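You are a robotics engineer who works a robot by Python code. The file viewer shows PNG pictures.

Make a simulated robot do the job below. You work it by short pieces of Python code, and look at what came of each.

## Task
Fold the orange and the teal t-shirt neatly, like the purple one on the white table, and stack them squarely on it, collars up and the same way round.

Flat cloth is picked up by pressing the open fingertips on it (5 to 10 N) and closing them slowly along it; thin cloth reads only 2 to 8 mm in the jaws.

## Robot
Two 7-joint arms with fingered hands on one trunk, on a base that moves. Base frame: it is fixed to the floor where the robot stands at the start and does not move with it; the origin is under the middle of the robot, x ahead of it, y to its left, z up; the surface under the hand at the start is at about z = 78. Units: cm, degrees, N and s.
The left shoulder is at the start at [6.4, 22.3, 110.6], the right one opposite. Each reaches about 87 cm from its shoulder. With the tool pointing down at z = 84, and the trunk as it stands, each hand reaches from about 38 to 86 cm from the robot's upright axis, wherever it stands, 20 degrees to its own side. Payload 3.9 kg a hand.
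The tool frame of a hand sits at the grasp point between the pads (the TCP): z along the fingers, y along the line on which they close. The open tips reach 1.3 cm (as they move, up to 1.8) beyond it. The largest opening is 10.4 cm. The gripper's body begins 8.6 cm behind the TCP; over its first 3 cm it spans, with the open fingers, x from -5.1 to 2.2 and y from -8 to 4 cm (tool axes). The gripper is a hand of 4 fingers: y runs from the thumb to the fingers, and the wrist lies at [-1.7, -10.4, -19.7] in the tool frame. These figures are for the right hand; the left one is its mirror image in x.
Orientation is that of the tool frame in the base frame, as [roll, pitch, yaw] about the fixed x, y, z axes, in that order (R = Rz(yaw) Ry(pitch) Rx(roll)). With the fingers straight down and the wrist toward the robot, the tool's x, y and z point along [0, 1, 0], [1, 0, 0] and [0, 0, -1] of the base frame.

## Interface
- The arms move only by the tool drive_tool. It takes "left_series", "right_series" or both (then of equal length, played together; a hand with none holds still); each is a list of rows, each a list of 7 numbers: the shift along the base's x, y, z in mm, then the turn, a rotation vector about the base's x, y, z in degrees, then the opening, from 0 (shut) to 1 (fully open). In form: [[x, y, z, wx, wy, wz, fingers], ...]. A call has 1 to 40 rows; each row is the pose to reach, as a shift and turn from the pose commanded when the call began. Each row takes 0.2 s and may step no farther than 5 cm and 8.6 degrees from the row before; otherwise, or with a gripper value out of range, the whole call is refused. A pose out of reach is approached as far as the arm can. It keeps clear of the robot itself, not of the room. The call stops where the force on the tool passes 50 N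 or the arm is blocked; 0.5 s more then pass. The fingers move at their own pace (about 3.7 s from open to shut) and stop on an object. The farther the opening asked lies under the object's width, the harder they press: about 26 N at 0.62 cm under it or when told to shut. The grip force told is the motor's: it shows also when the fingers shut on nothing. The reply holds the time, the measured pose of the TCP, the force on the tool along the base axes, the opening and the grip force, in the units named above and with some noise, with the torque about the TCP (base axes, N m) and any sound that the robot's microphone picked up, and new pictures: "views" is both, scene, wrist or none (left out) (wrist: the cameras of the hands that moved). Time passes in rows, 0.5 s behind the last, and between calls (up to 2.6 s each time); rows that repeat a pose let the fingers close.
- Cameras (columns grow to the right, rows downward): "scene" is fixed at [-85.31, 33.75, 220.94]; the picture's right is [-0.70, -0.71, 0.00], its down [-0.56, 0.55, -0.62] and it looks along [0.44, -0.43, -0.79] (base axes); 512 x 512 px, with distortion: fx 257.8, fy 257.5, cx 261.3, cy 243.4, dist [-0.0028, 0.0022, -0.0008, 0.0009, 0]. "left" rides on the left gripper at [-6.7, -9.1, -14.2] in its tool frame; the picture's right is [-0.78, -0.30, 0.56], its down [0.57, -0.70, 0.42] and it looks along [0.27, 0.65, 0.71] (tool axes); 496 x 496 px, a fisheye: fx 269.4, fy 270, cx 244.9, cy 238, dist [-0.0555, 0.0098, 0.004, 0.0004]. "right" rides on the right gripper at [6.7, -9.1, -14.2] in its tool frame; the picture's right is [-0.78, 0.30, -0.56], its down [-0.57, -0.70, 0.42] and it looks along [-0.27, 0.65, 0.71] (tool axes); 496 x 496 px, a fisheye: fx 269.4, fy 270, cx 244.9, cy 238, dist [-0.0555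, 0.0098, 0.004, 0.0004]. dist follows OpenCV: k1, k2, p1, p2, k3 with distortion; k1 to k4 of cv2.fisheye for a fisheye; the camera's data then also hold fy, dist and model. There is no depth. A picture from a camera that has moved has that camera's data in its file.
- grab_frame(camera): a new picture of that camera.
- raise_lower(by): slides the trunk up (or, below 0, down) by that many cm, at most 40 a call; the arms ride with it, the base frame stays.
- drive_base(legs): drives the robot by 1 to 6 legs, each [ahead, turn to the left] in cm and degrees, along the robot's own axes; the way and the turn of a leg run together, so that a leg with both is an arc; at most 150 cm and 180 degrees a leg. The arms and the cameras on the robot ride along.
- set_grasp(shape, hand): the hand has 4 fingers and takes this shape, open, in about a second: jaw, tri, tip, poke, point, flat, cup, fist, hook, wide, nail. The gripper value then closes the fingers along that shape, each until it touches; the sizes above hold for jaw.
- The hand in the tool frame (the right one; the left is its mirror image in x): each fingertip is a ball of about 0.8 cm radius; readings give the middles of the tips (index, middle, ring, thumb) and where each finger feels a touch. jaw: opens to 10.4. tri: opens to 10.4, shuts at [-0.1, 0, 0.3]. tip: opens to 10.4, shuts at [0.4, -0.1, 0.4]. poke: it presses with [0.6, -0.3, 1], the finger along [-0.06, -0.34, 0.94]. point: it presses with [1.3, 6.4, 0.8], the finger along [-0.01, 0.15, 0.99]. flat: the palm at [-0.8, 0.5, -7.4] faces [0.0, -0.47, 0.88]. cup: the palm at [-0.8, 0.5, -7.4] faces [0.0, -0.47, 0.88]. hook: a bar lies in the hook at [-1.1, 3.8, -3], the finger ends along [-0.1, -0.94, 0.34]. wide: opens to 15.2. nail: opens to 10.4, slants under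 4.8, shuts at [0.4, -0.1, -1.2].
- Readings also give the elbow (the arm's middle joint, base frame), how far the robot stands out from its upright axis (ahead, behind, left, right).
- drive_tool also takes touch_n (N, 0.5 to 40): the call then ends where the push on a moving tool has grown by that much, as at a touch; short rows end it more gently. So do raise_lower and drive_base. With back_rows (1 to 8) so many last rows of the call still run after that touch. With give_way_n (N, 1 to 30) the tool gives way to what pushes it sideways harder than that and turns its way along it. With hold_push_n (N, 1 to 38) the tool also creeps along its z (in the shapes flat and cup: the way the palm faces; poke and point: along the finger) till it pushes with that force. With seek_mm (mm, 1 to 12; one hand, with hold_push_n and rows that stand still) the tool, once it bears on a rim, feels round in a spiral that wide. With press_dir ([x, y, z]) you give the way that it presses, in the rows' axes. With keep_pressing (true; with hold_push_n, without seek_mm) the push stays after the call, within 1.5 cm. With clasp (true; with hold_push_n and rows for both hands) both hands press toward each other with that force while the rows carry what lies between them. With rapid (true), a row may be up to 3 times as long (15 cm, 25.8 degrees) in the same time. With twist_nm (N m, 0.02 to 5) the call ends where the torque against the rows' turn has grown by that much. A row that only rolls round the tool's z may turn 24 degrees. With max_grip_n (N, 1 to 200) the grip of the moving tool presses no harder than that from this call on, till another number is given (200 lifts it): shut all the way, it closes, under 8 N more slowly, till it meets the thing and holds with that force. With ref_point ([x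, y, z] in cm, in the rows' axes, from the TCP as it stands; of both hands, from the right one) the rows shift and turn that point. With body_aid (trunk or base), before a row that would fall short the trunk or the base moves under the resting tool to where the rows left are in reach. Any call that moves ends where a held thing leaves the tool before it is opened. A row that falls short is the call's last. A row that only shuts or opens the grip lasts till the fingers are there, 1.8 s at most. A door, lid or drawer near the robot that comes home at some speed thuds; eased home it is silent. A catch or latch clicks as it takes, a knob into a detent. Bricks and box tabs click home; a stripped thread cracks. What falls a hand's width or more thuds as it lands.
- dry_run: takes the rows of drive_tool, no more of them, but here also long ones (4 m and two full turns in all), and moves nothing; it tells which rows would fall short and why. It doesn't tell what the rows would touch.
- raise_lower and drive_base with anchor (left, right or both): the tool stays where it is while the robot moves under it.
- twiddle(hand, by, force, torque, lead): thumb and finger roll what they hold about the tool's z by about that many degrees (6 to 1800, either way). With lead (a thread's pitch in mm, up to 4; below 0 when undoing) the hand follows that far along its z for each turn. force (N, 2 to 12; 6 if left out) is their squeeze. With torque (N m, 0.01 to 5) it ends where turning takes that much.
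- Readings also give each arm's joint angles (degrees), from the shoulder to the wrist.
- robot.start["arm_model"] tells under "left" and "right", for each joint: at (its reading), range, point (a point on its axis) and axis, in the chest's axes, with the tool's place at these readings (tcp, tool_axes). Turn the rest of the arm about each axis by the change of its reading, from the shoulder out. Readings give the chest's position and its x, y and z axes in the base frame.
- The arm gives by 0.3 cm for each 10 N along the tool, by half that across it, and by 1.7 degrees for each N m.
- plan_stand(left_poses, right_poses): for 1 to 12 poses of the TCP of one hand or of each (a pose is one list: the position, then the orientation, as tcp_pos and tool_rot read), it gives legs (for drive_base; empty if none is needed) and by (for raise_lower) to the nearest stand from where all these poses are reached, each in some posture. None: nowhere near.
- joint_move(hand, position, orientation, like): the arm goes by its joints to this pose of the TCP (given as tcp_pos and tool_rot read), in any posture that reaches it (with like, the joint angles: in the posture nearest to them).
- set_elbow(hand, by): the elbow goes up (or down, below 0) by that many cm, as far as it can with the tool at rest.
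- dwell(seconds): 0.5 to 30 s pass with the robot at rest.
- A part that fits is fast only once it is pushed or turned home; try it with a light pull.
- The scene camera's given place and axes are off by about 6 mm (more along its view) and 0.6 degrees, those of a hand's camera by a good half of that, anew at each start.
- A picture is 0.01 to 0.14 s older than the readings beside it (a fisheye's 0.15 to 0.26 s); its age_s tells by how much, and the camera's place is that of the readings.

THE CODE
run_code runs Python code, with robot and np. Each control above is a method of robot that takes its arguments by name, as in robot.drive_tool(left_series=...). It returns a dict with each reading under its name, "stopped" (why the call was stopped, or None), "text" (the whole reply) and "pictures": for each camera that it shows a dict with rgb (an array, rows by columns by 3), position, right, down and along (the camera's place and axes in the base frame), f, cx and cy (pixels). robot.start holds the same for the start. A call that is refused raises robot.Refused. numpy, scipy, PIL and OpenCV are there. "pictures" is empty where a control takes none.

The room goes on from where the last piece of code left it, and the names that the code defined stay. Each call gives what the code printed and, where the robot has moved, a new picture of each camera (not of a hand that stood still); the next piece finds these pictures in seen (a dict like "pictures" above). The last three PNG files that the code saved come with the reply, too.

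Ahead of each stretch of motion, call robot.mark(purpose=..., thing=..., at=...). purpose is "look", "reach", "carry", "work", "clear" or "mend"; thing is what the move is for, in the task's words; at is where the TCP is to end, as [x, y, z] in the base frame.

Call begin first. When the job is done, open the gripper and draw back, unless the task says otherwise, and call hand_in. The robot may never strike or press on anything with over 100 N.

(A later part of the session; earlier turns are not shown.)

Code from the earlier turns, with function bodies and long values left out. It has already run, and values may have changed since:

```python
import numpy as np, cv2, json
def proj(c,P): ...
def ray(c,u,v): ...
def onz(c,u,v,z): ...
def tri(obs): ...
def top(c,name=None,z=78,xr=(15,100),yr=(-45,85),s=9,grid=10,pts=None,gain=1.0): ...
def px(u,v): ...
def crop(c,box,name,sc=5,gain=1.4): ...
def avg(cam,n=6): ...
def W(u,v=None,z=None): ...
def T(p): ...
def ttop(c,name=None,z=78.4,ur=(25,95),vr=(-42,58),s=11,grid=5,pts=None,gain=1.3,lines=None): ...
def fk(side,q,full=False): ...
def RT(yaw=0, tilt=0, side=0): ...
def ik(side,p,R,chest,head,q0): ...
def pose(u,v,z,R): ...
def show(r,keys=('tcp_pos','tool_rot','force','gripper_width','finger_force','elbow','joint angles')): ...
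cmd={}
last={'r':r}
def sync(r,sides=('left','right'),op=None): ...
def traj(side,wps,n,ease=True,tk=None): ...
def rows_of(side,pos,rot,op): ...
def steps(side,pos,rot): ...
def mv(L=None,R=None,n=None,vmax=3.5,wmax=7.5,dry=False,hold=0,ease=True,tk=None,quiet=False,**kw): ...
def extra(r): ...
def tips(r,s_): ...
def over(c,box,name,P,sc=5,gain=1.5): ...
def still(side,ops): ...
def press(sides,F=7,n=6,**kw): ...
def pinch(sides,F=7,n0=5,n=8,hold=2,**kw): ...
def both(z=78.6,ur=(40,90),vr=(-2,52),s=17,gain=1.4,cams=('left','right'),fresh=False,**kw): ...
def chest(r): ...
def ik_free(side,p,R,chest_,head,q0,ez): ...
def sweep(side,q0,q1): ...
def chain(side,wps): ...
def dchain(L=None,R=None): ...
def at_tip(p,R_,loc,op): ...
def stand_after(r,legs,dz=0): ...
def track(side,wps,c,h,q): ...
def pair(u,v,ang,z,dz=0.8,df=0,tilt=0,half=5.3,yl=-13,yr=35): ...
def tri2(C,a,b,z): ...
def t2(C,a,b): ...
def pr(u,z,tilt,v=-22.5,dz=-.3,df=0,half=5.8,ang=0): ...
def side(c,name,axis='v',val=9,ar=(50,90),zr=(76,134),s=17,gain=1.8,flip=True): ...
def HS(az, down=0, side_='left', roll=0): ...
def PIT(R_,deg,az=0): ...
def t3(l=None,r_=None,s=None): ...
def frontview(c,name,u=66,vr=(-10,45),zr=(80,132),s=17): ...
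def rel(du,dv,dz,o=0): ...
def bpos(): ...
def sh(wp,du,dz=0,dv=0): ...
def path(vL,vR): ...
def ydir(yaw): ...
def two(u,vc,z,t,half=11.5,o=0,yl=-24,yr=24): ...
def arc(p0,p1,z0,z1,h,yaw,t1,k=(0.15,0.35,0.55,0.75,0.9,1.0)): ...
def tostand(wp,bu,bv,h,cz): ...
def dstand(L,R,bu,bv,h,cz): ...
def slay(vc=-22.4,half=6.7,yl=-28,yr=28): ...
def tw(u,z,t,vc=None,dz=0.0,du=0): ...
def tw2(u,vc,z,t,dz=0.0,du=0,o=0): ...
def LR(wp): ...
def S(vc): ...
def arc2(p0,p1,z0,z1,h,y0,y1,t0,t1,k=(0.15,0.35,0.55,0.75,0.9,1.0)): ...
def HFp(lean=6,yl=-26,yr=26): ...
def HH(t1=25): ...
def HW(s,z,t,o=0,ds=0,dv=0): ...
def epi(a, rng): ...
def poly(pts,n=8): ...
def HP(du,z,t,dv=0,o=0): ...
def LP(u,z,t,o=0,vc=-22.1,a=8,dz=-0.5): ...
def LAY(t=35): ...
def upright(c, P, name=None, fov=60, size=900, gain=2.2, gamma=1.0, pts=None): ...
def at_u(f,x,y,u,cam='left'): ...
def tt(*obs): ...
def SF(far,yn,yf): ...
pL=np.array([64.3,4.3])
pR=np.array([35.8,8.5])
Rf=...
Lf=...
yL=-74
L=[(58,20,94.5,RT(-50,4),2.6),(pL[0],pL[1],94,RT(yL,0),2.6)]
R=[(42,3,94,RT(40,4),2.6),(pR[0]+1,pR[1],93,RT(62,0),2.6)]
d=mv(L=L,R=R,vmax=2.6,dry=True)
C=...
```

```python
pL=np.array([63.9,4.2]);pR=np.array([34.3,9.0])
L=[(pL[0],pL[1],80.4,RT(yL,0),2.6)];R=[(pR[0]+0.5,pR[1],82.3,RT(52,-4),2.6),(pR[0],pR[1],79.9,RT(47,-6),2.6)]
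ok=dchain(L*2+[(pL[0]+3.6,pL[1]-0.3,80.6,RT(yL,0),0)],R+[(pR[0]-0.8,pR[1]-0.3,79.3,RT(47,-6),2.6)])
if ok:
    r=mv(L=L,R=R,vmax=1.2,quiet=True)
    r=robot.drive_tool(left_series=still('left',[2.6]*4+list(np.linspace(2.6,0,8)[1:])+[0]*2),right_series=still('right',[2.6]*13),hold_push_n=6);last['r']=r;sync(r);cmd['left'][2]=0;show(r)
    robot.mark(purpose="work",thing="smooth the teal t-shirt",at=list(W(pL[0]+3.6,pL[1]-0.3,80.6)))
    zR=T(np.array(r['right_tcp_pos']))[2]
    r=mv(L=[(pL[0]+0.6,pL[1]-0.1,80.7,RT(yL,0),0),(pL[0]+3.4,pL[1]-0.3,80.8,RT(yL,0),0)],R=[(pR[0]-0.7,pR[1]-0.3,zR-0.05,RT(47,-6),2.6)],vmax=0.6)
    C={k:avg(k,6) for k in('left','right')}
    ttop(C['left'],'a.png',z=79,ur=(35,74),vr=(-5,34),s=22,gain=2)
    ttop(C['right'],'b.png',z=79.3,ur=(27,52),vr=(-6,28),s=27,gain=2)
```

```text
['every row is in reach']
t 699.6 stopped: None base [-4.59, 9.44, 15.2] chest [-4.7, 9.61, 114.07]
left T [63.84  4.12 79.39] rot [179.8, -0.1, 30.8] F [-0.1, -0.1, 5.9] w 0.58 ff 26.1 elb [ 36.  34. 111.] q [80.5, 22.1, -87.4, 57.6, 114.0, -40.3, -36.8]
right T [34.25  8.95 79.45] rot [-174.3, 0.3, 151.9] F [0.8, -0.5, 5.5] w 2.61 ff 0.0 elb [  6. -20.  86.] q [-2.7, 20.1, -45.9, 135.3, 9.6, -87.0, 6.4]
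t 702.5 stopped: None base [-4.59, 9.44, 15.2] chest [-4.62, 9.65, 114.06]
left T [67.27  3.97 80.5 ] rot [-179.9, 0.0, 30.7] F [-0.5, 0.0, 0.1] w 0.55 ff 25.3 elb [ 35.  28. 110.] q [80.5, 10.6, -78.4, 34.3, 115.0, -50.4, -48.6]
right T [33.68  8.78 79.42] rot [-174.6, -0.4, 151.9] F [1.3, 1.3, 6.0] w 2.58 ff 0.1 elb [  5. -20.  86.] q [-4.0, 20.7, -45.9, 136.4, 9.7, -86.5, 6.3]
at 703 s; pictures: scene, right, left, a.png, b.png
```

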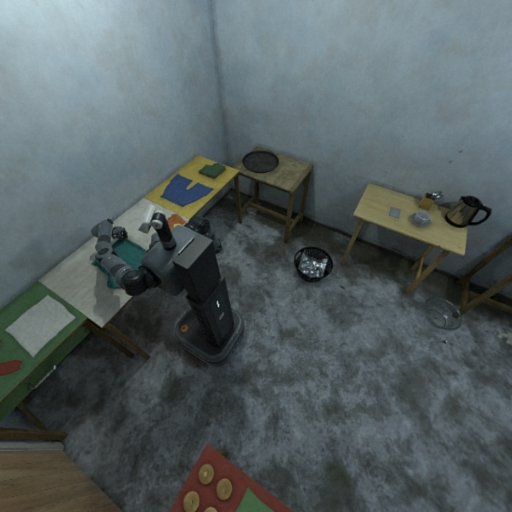

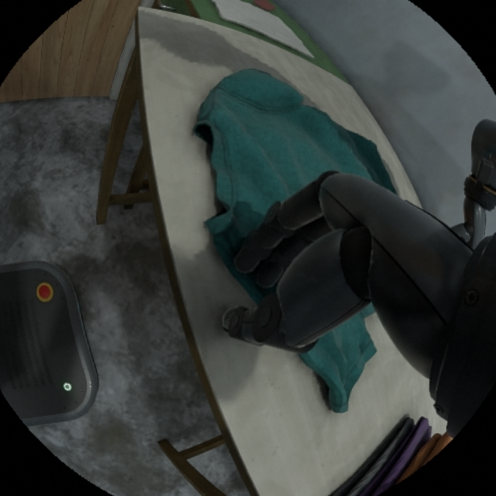

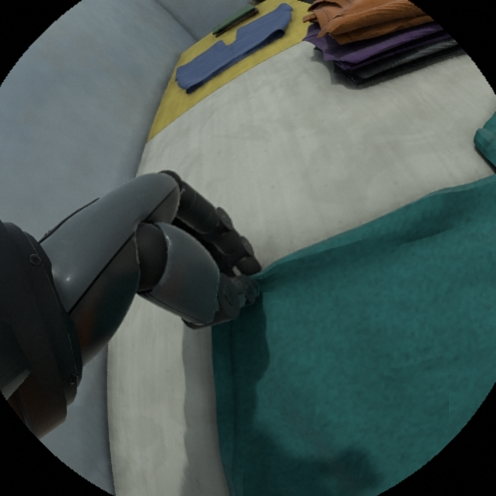

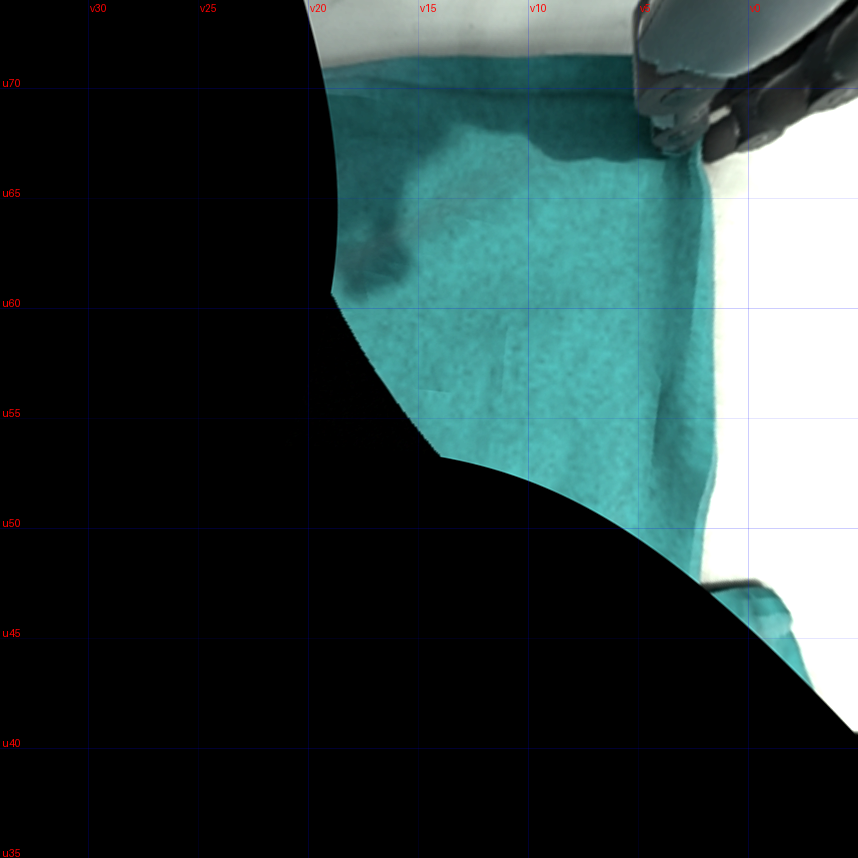

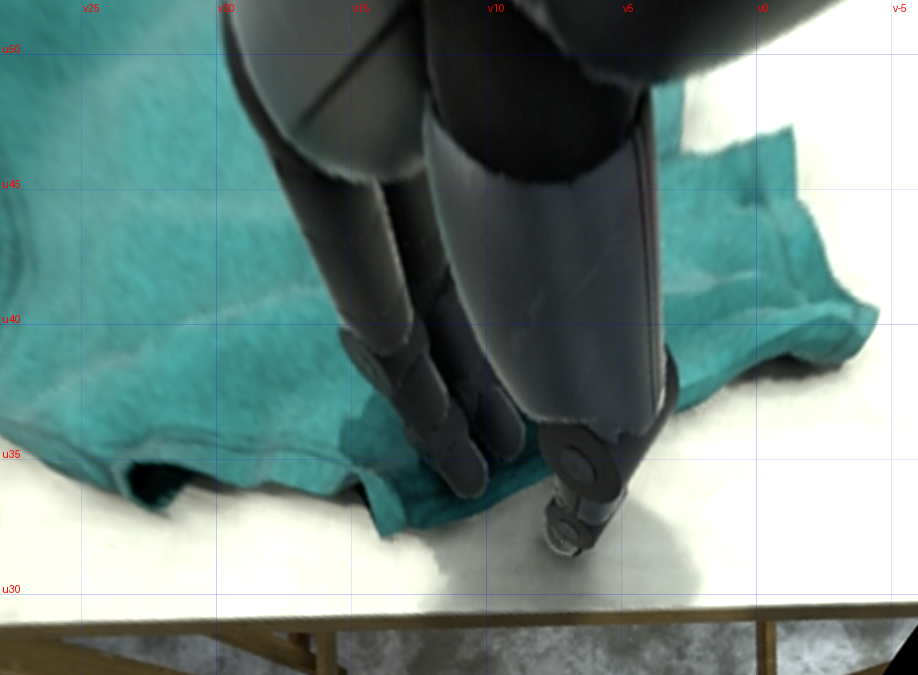

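```python
pR=np.array([41.9,-1.2])
R=[(34.3,8.5,82,RT(50,-4),2.6),(38,3.5,84,RT(68,0),2.6),(pR[0],pR[1],83,RT(85,0),2.6)]
if dchain(None,R+[(pR[0],pR[1],79.2,RT(85,0),2.6),(42.3,8,87.5,RT(85,0),0),(42.8,18,81,RT(85,0),0),(43,22.5,80.5,RT(85,0),2.6)]):
    robot.mark(purpose="reach",thing="right cuff of the teal t-shirt",at=list(W(pR[0],pR[1],79.2)))
    r=mv(R=R,vmax=1.8)
    C={k:avg(k,6) for k in('left','right','scene')}
    tr_=[T(p) for p in tips(r,'right')];print(np.round(tr_,1))
    ttop(C['right'],'b.png',z=79.2,ur=(27,55),vr=(-8,38),s=22,gain=2,pts=tr_)
    ttop(C['scene'],'c.png',z=78.8,ur=(28,85),vr=(-15,50),s=14,gain=1.6)
```

```text
['every row is in reach']
t 707.0 stopped: None base [-4.59, 9.44, 15.2] chest [-4.59, 9.66, 114.02]
left T [67.33  3.97 80.5 ] rot [-179.9, -0.1, 30.8] F [-0.2, 0.1, -0.1] w 0.55 ff 25.9 elb [ 35.  28. 110.] q [80.6, 10.8, -78.6, 34.5, 115.0, -50.3, -48.4]
right T [41.98 -1.12 82.75] rot [-179.9, -0.3, -170.1] F [0.1, 0.2, 0.6] w 2.61 ff 0.1 elb [ 13. -25.  90.] q [9.1, 30.2, -15.5, 125.9, 64.0, -93.5, -39.3]
[[41.3  0.9 82.3]
 [43.3  0.9 82.4]
 [45.2  0.7 82.7]
 [41.8 -3.2 82.5]]
at 707 s; pictures: scene, right, b.png, c.png
```

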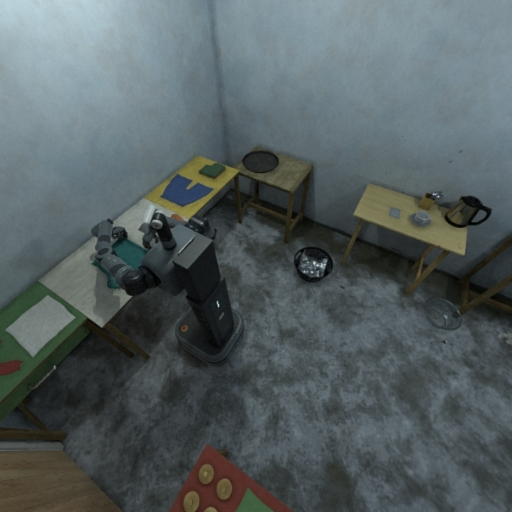

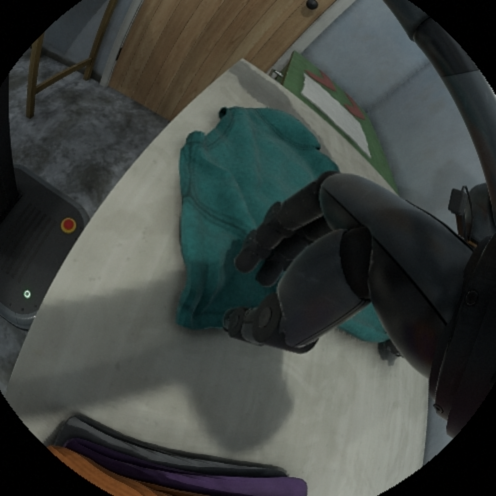

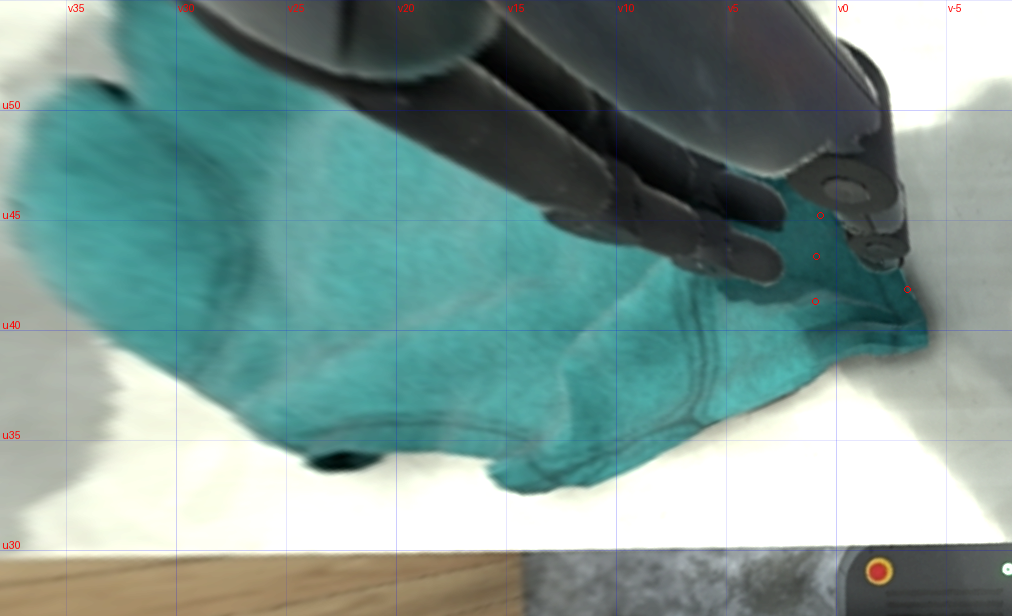

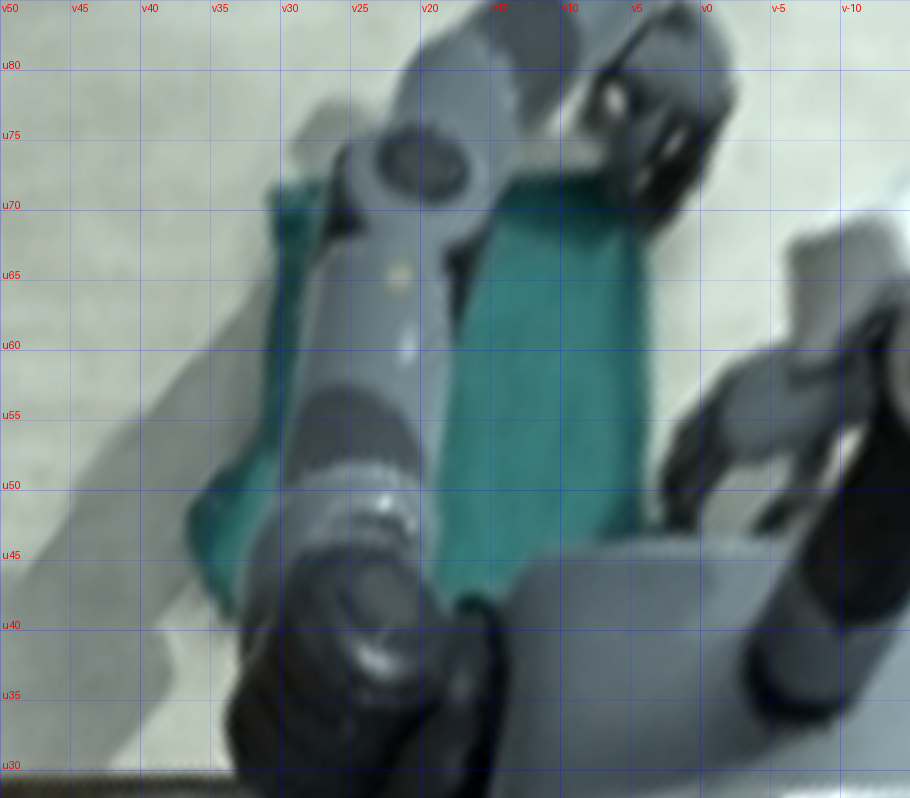

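```python
r=mv(R=[(pR[0],pR[1]+0.1,79.8,RT(85,0),2.6)],vmax=1.2,quiet=True)
r=pinch(['right'],F=7,n0=4,n=7);show(r)
if r['right_gripper_width']>0.1:
    R=arc((pR[0],pR[1]),(43.0,17.2),80.0,81.6,7.3,85,0) if False else arc2((pR[0],pR[1]),(43.0,17.2),80.0,81.8,7.2,85,85,0,-5)
    L=arc2((67.3,3.95),(67.7,9.8),80.8,81.7,2.6,yL,yL,0,5)
    d=mv(L=L,R=R,vmax=1.6,dry=True)
    if 'every row' in d['text']:
        robot.mark(purpose="work",thing="fold in the right side of the teal t-shirt",at=list(W(43,17.2,81.8)))
        r=mv(L=L,R=R,vmax=1.6)
        C={k:avg(k,6) for k in('left','right','scene')}
        ttop(C['left'],'a.png',z=79.2,ur=(40,76),vr=(-2,32),s=25,gain=2)
        ttop(C['right'],'b.png',z=79.2,ur=(27,75),vr=(-2,40),s=20,gain=2)
        ttop(C['scene'],'c.png',z=78.8,ur=(28,85),vr=(-15,50),s=14,gain=1.6)
```

```text
t 712.0 stopped: None base [-4.59, 9.44, 15.2] chest [-4.66, 9.67, 114.02]
left T [67.26  3.98 80.53] rot [-180.0, -0.1, 30.8] F [-0.2, 0.0, 0.2] w 0.55 ff 25.8 elb [ 35.  28. 110.] q [80.6, 10.8, -78.6, 34.5, 115.0, -50.3, -48.4]
right T [41.9  -0.88 79.12] rot [179.8, -0.2, -170.1] F [-0.2, 1.6, 7.9] w 0.41 ff 25.9 elb [ 12. -25.  89.] q [6.7, 30.0, -18.1, 122.8, 61.5, -89.0, -43.1]
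rows 29 [[0.5, 0.4], [1.6, 0.4]] every row is in reach
left fingertips at the last pose, as now bent (base frame): [[62.8, 25.6, 81.2], [64.3, 26.7, 81.3], [65.9, 27.9, 81.3], [62.8, 27.2, 81.4]]
right fingertips at the last pose, as now bent (base frame): [[36.3, 28.3, 81.2], [38.1, 28.7, 81.2], [40.1, 28.7, 81.5], [37.4, 27.3, 81.5]]
t 718.3 stopped: None base [-4.59, 9.44, 15.2] chest [-4.59, 9.65, 114.01]
left T [67.72  9.84 81.44] rot [175.1, -0.1, 30.9] F [-0.2, 0.2, 0.4] w 0.55 ff 25.9 elb [ 35.  36. 110.] q [76.7, 25.8, -77.2, 50.4, 118.1, -47.1, -50.9]
right T [43.   17.05 81.51] rot [-174.9, 0.2, -170.1] F [0.0, 0.1, 0.5] w 0.17 ff 26.1 elb [ 22. -16.  90.] q [28.2, 16.5, -42.2, 111.6, 46.9, -86.6, -20.7]
at 726 s; pictures: scene, right, left, a.png, b.png, c.png
```

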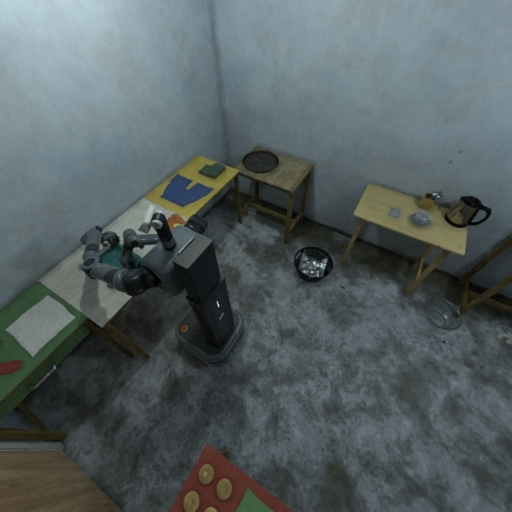

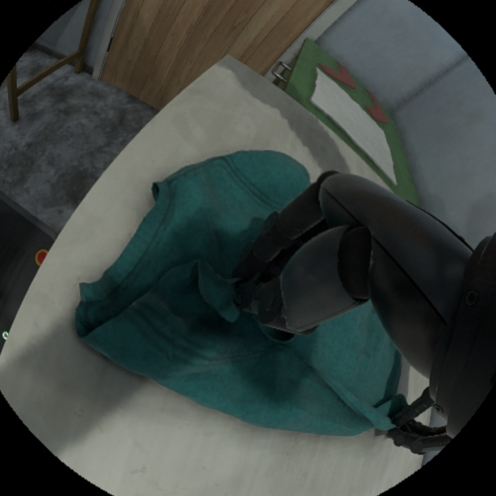

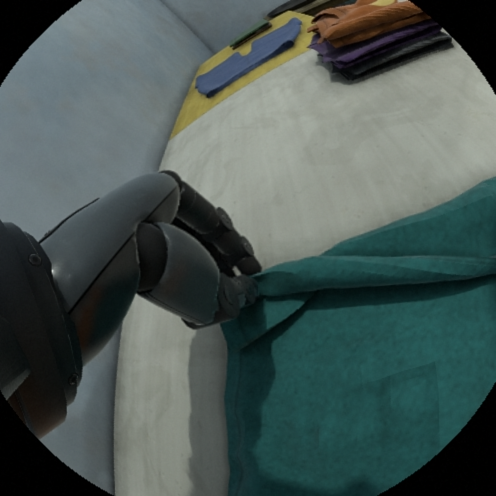

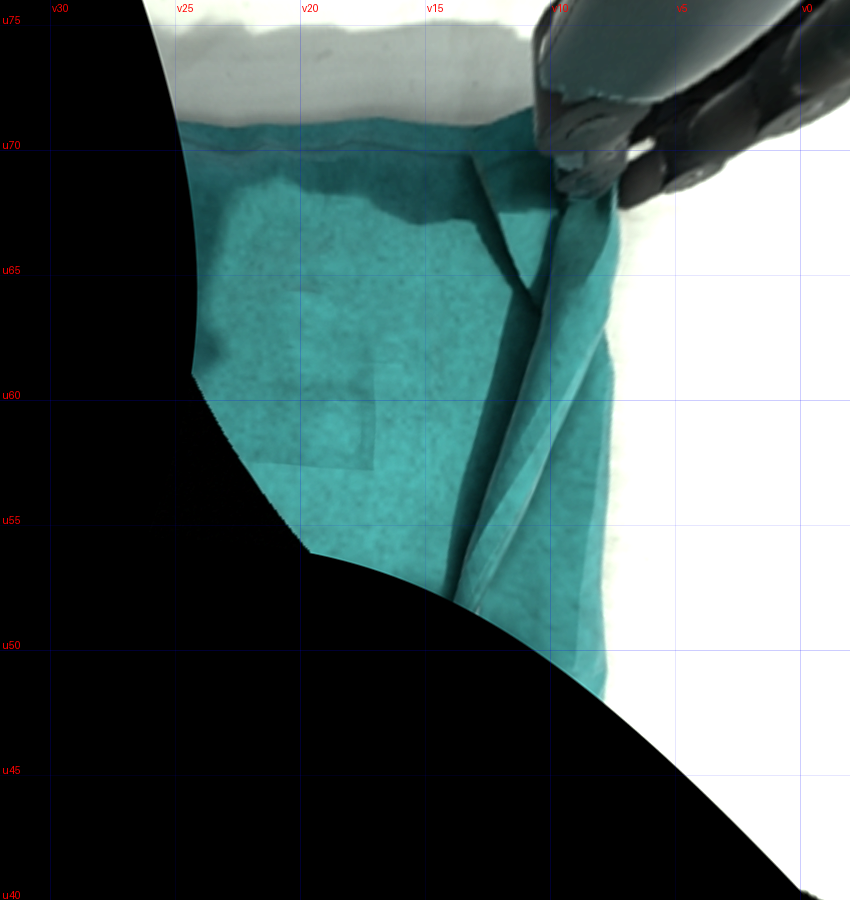

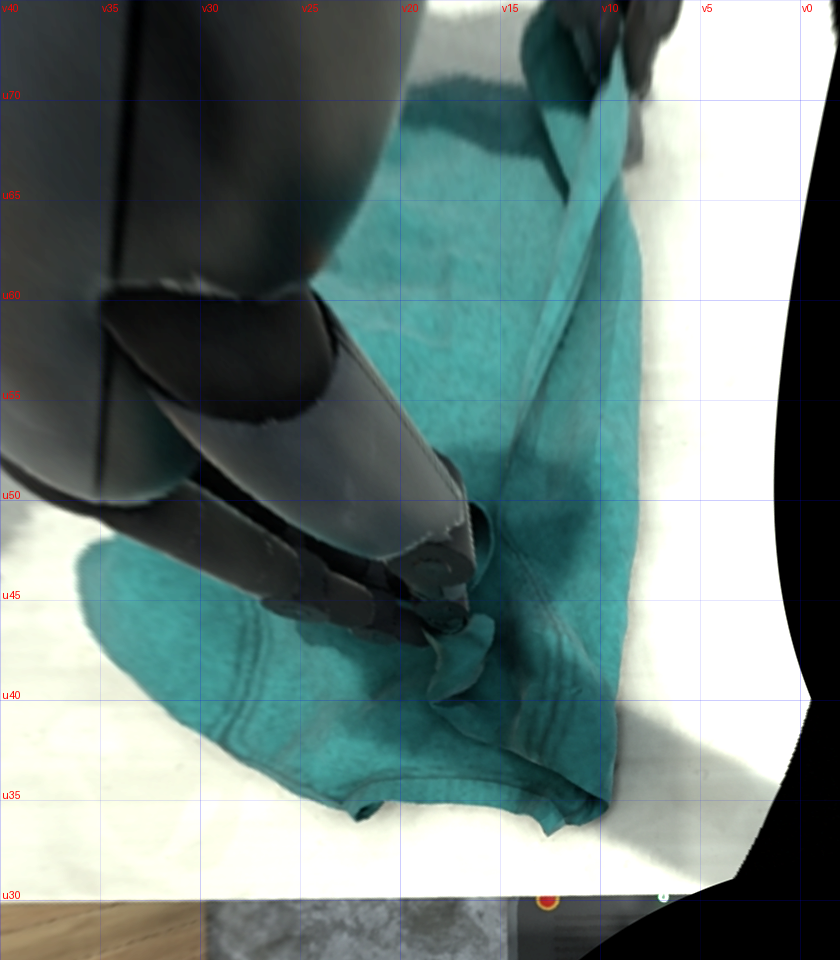

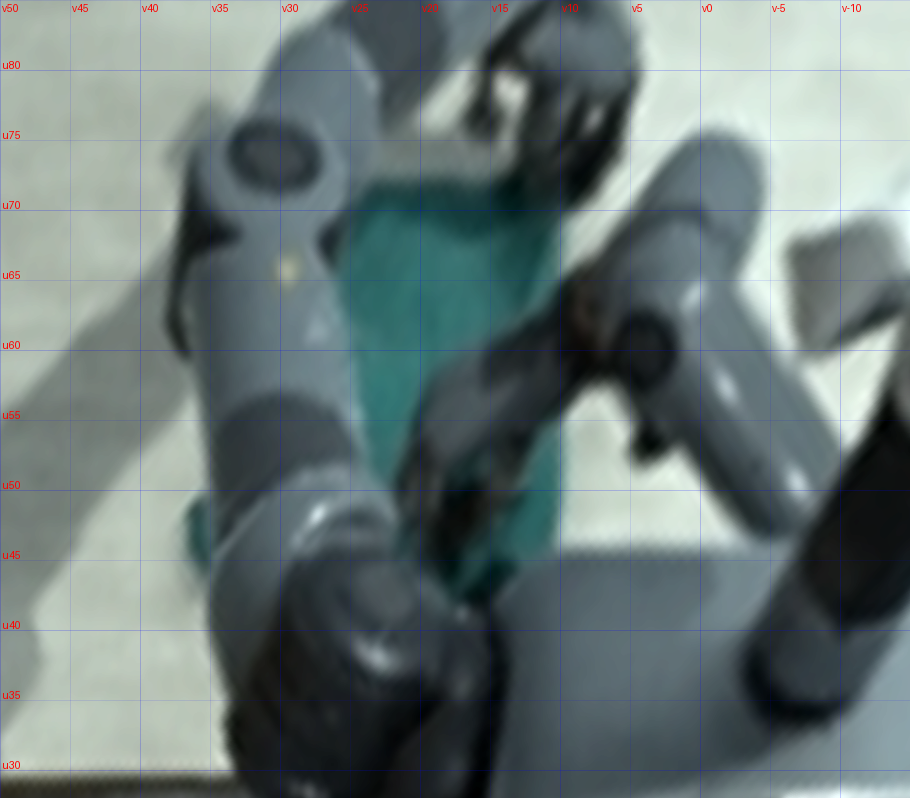

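```python
L=[(67.7,7.8,83.0,RT(yL,15),0),(67.6,6.0,82.3,RT(yL,26),0),(67.7,7.6,82.0,RT(yL,36),0)]
d=mv(L=L,vmax=0.9,wmax=5,dry=True)
if 'every row' in d['text']:
    r=mv(L=L,vmax=0.9,wmax=5)
    C={k:avg(k,6) for k in('left','right')}
    f2=upright(C['left'],(65,9,80),'a.png',fov=60,gain=2.6)
    f3=upright(C['right'],(66,10,80),'b.png',fov=30,gain=2.6)
```

```text
rows 11 [[0.8, 3.8]] every row is in reach
left fingertips at the last pose, as now bent (base frame): [[63.4, 23.5, 82.1], [64.9, 24.6, 82.1], [66.4, 25.8, 82.0], [63.4, 25.0, 81.5]]
t 728.4 stopped: None base [-4.59, 9.44, 15.2] chest [-4.58, 9.67, 114.02]
left T [67.75  7.63 81.68] rot [143.9, 0.2, 31.0] F [-0.7, 0.1, 0.3] w 0.55 ff 26.0 elb [ 32.  38. 103.] q [59.1, 24.6, -49.9, 47.1, 132.9, -47.4, -83.3]
right T [43.06 17.08 81.5 ] rot [-174.6, -0.2, -170.1] F [0.3, 0.1, 0.5] w 0.17 ff 26.3 elb [ 22. -16.  90.] q [28.5, 16.4, -42.1, 111.2, 47.2, -86.9, -20.6]
at 729 s; pictures: scene, left, a.png, b.png
```

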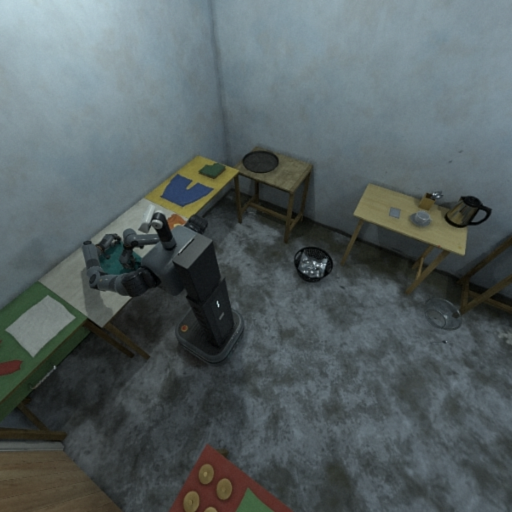

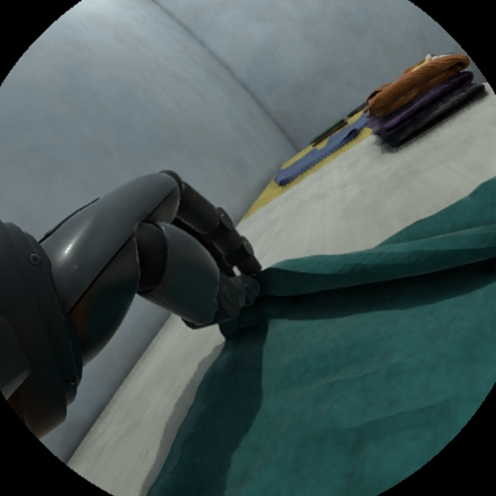

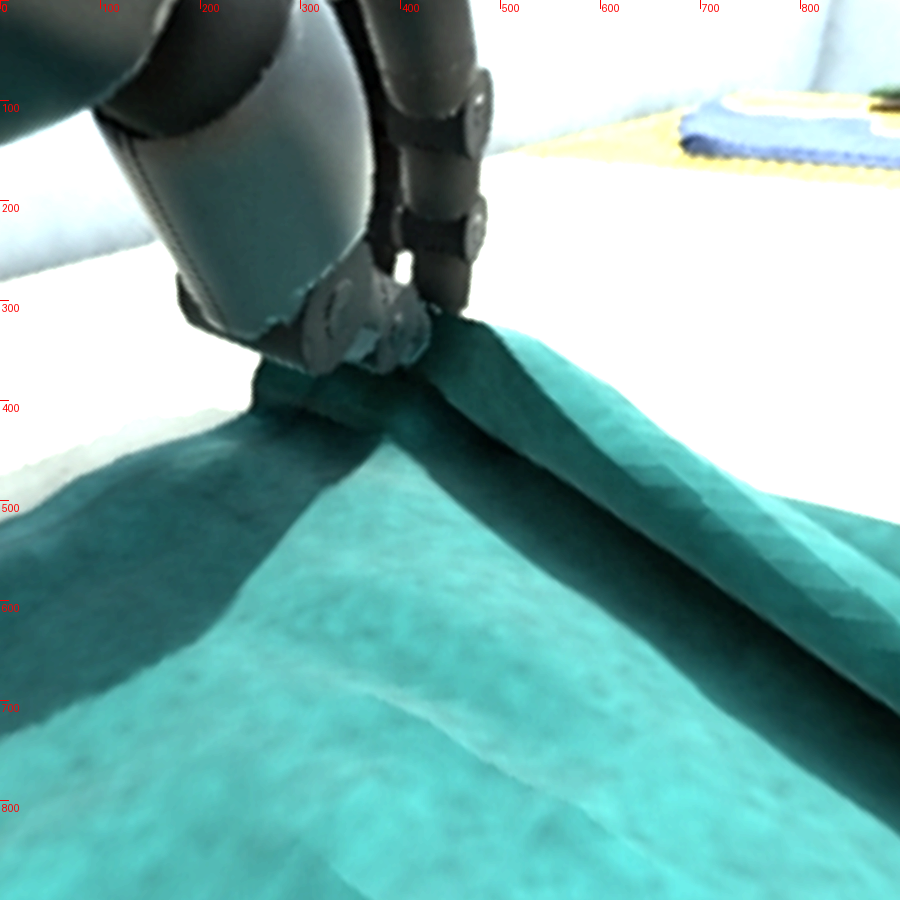

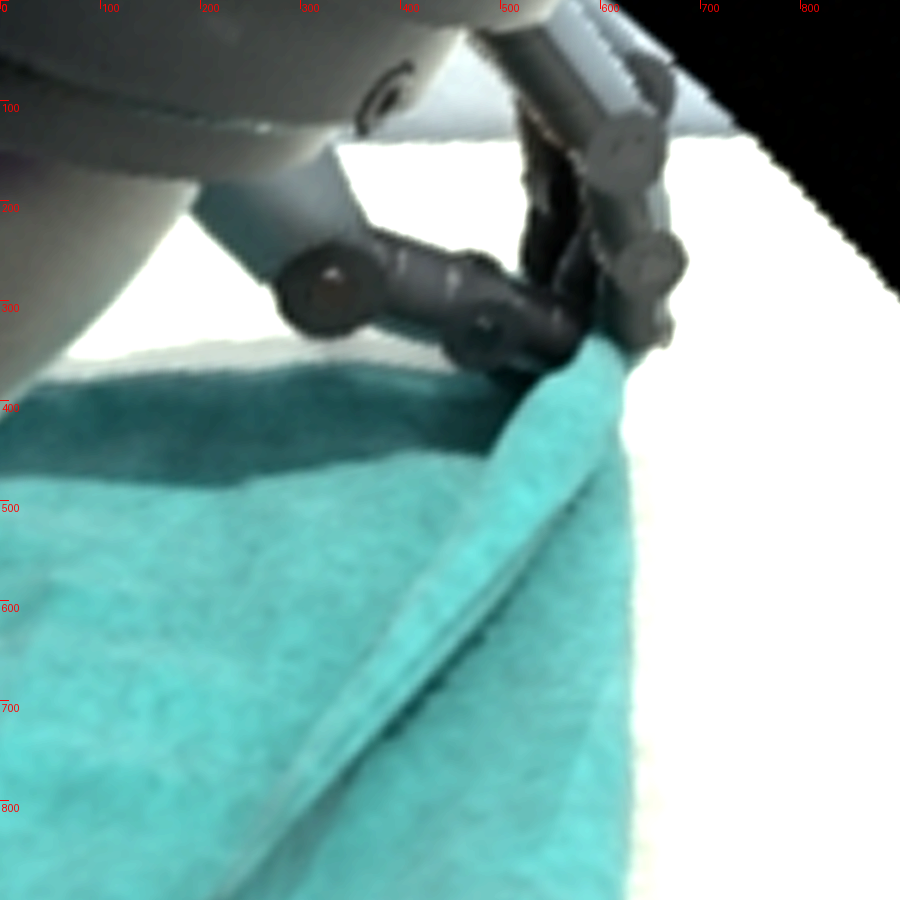

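```python
L=[(67.8,9.3,81.7,RT(yL,32),0),(67.8,10.3,81.4,RT(yL,22),1.4),(67.9,12,81.1,RT(yL,10),2.6),(68,16.3,80.9,RT(yL,2),2.6)]
R=[(43.1,17.5,81.4,RT(85,-5),0),(43.1,18.2,81.3,RT(85,-5),1.4),(43.2,19.3,81.2,RT(85,-3),2.6),(43.3,21.5,81.6,RT(85,0),2.6)]
L2=[(68,17,84.5,RT(yL,0),2.6),(66.5,23,88,RT(-76,0),2.6)];R2=[(43.3,21.8,85,RT(85,0),2.6),(43,24,89,RT(78,0),2.6)]
d=mv(L=L,R=R,n=15,dry=True)
if 'every row' in d['text'] and dchain(L+L2,R+R2):
    robot.mark(purpose="clear",thing="right side of the teal t-shirt",at=list(W(66.5,23,88)))
    r=mv(L=L,R=R,n=15,quiet=True)
    r=mv(L=L2,R=R2,vmax=2.0)
    C={k:avg(k,6) for k in('left','right')}
    ttop(C['left'],'a.png',z=79.2,ur=(40,76),vr=(0,38),s=24,gain=2)
    ttop(C['right'],'b.png',z=79.2,ur=(27,75),vr=(0,42),s=20,gain=2)
```

```text
rows 15 [[1.1, 4.0], [0.6, 0.8]] every row is in reach
left fingertips at the last pose, as now bent (base frame): [[61.4, 31.9, 80.3], [62.9, 33.1, 80.4], [64.5, 34.2, 80.5], [61.4, 33.5, 80.6]]
right fingertips at the last pose, as now bent (base frame): [[35.4, 32.5, 80.9], [37.3, 33.0, 80.9], [39.3, 32.7, 81.2], [36.5, 31.5, 81.3]]
['every row is in reach']
t 734.2 stopped: None base [-4.59, 9.44, 15.2] chest [-4.6, 9.68, 114.01]
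left T [66.5  23.1  87.69] rot [-180.0, 0.0, 29.3] F [0.1, -0.2, 0.2] w 2.52 ff 0.1 elb [ 33.  45. 115.] q [78.4, 46.2, -76.7, 65.1, 120.5, -57.1, -52.4]
right T [43.02 23.93 88.74] rot [-179.6, 0.0, -176.9] F [0.2, 0.0, 0.2] w 2.49 ff 0.1 elb [ 26. -14.  93.] q [38.9, 13.1, -45.6, 111.6, 46.5, -84.2, -3.7]
at 734 s; pictures: scene, right, left, a.png, b.png
```

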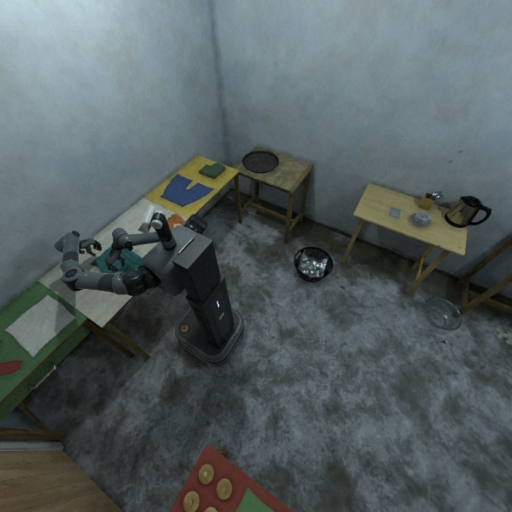

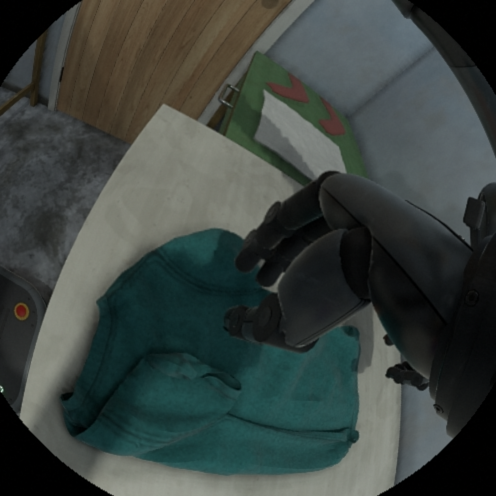

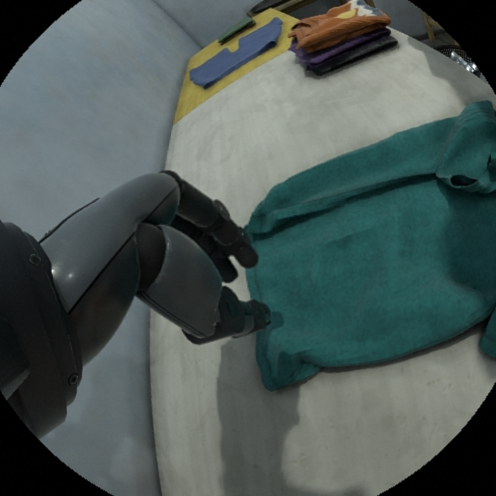

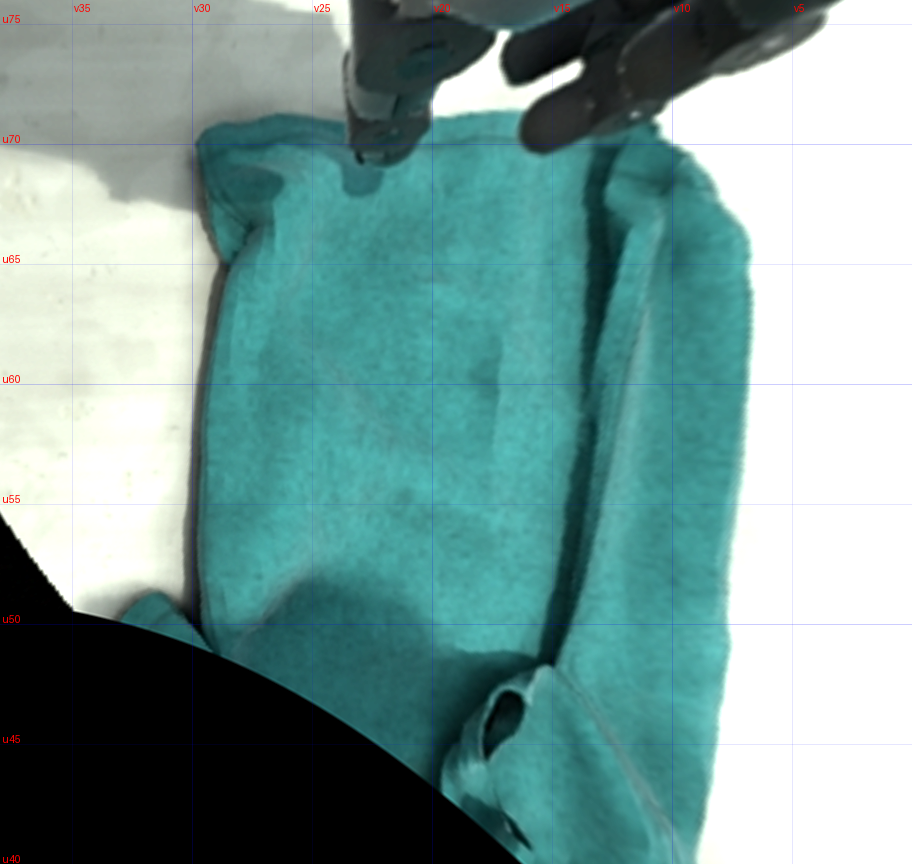

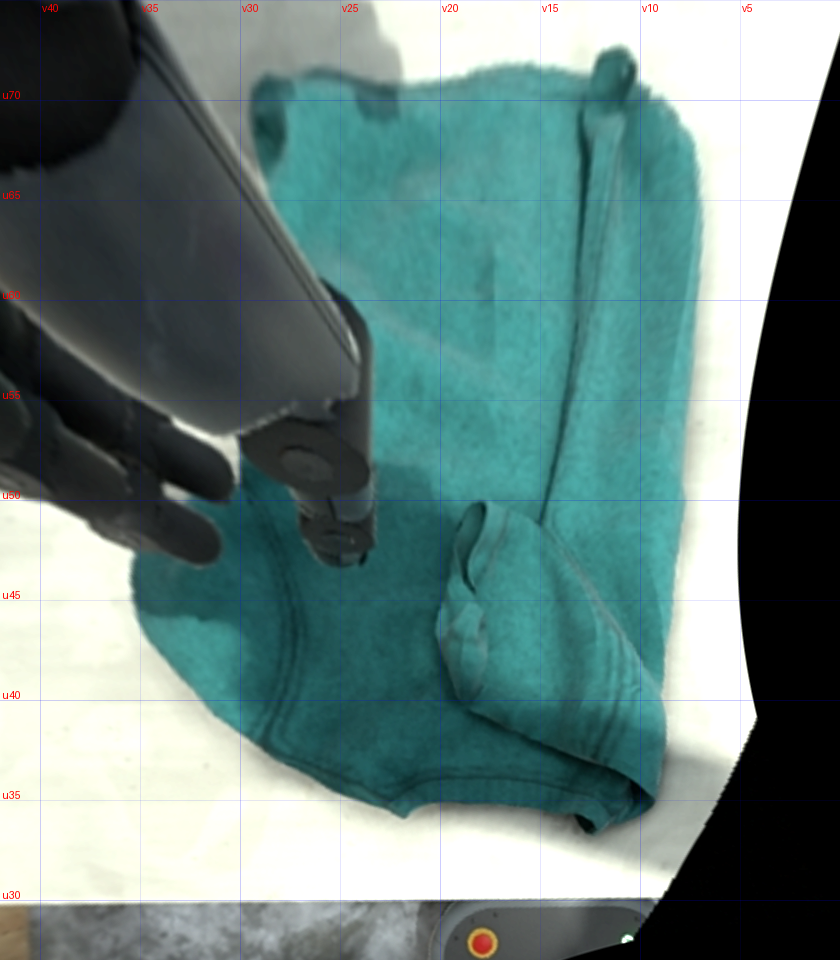

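```python
pL=np.array([67.8,27.3]);pR=np.array([46.3,33.3])
for yL in (-74,-65):
    Lf=[(pL[0],pL[1],84.5,RT(yL,0),2.4),(pL[0],pL[1],79.4,RT(yL,0),2.4),(68,26,82.5,RT(yL,-15),0),(68,23.3,82,RT(yL,-32),0),(68,16,80.9,RT(yL,-3),2.6)]
    Rf=[(pR[0],pR[1],84.5,RT(35,0),2.4),(pR[0],pR[1],79.2,RT(35,0),2.4),(43.5,34.5,83,RT(60,0),0),(43.5,16,82,RT(88,0),0),(43.5,12,82,RT(88,0),2.6)]
    print(yL,dchain(Lf,Rf))
yL=-74
L=[(pL[0],pL[1],84.5,RT(yL,0),2.4)];R=[(pR[0]-0.5,pR[1]-1,85.5,RT(35,0),2.4)]
d=mv(L=L,R=R,vmax=1.8,dry=True)
if 'every row' in d['text']:
    robot.mark(purpose="reach",thing="left cuff and hem corner of the teal t-shirt",at=list(W(pL[0],pL[1],79.4)))
    r=mv(L=L,R=R,vmax=1.8)
    C={k:avg(k,8) for k in('left','right')}
    tl=[T(p) for p in tips(r,'left')];tr_=[T(p) for p in tips(r,'right')];print(np.round(tl,1),np.round(tr_,1))
    ttop(C['left'],'a.png',z=79.5,ur=(50,76),vr=(12,38),s=32,gain=2.2,pts=tl)
    ttop(C['right'],'b.png',z=79.5,ur=(32,56),vr=(16,40),s=36,gain=2.4,pts=tr_)
```

```text
['left hand would fall short: row 4 (row 4: the arm is stretched; short by 0.5 cm and 3.0 degrees; another posture of the arm reaches the last pose; with body_aid the robot looks for a place from which the rows are in reach)']
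-74 False
['left hand would fall short: row 4 (row 4: the arm is stretched; short by 0.5 cm and 3.0 degrees; another posture of the arm reaches the last pose; with body_aid the robot looks for a place from which the rows are in reach)']
-65 False
rows 8 [[0.9, 0.3], [1.5, 6.8]] every row is in reach
left fingertips at the last pose, as now bent (base frame): [[58.8, 41.6, 83.8], [60.5, 42.7, 83.8], [62.3, 43.7, 84.1], [57.4, 45.7, 83.9]]
right fingertips at the last pose, as now bent (base frame): [[36.6, 45.0, 84.8], [38.2, 43.8, 84.8], [39.7, 42.5, 85.1], [34.7, 41.3, 85.0]]
t 736.3 stopped: None base [-4.59, 9.44, 15.2] chest [-4.58, 9.66, 113.95]
left T [67.78 27.32 84.2 ] rot [179.9, 0.1, 30.9] F [-0.4, -0.1, 0.0] w 2.38 ff 0.1 elb [ 33.  45. 112.] q [74.6, 43.9, -74.7, 55.6, 121.5, -59.1, -60.2]
right T [45.79 32.2  85.29] rot [-179.6, -0.1, 140.1] F [-0.1, 0.3, 0.5] w 2.38 ff 0.1 elb [29. -8. 97.] q [51.5, 5.4, -65.2, 95.0, 21.4, -79.5, 52.0]
[[67.4 25.2 83.8]
 [69.5 25.7 83.8]
 [71.4 26.3 84. ]
 [67.2 29.2 83.8]] [[46.8 34.  84.9]
 [48.1 32.5 84.9]
 [49.2 30.8 85.3]
 [44.1 31.  85. ]]
at 736 s; pictures: scene, right, left, a.png, b.png
```

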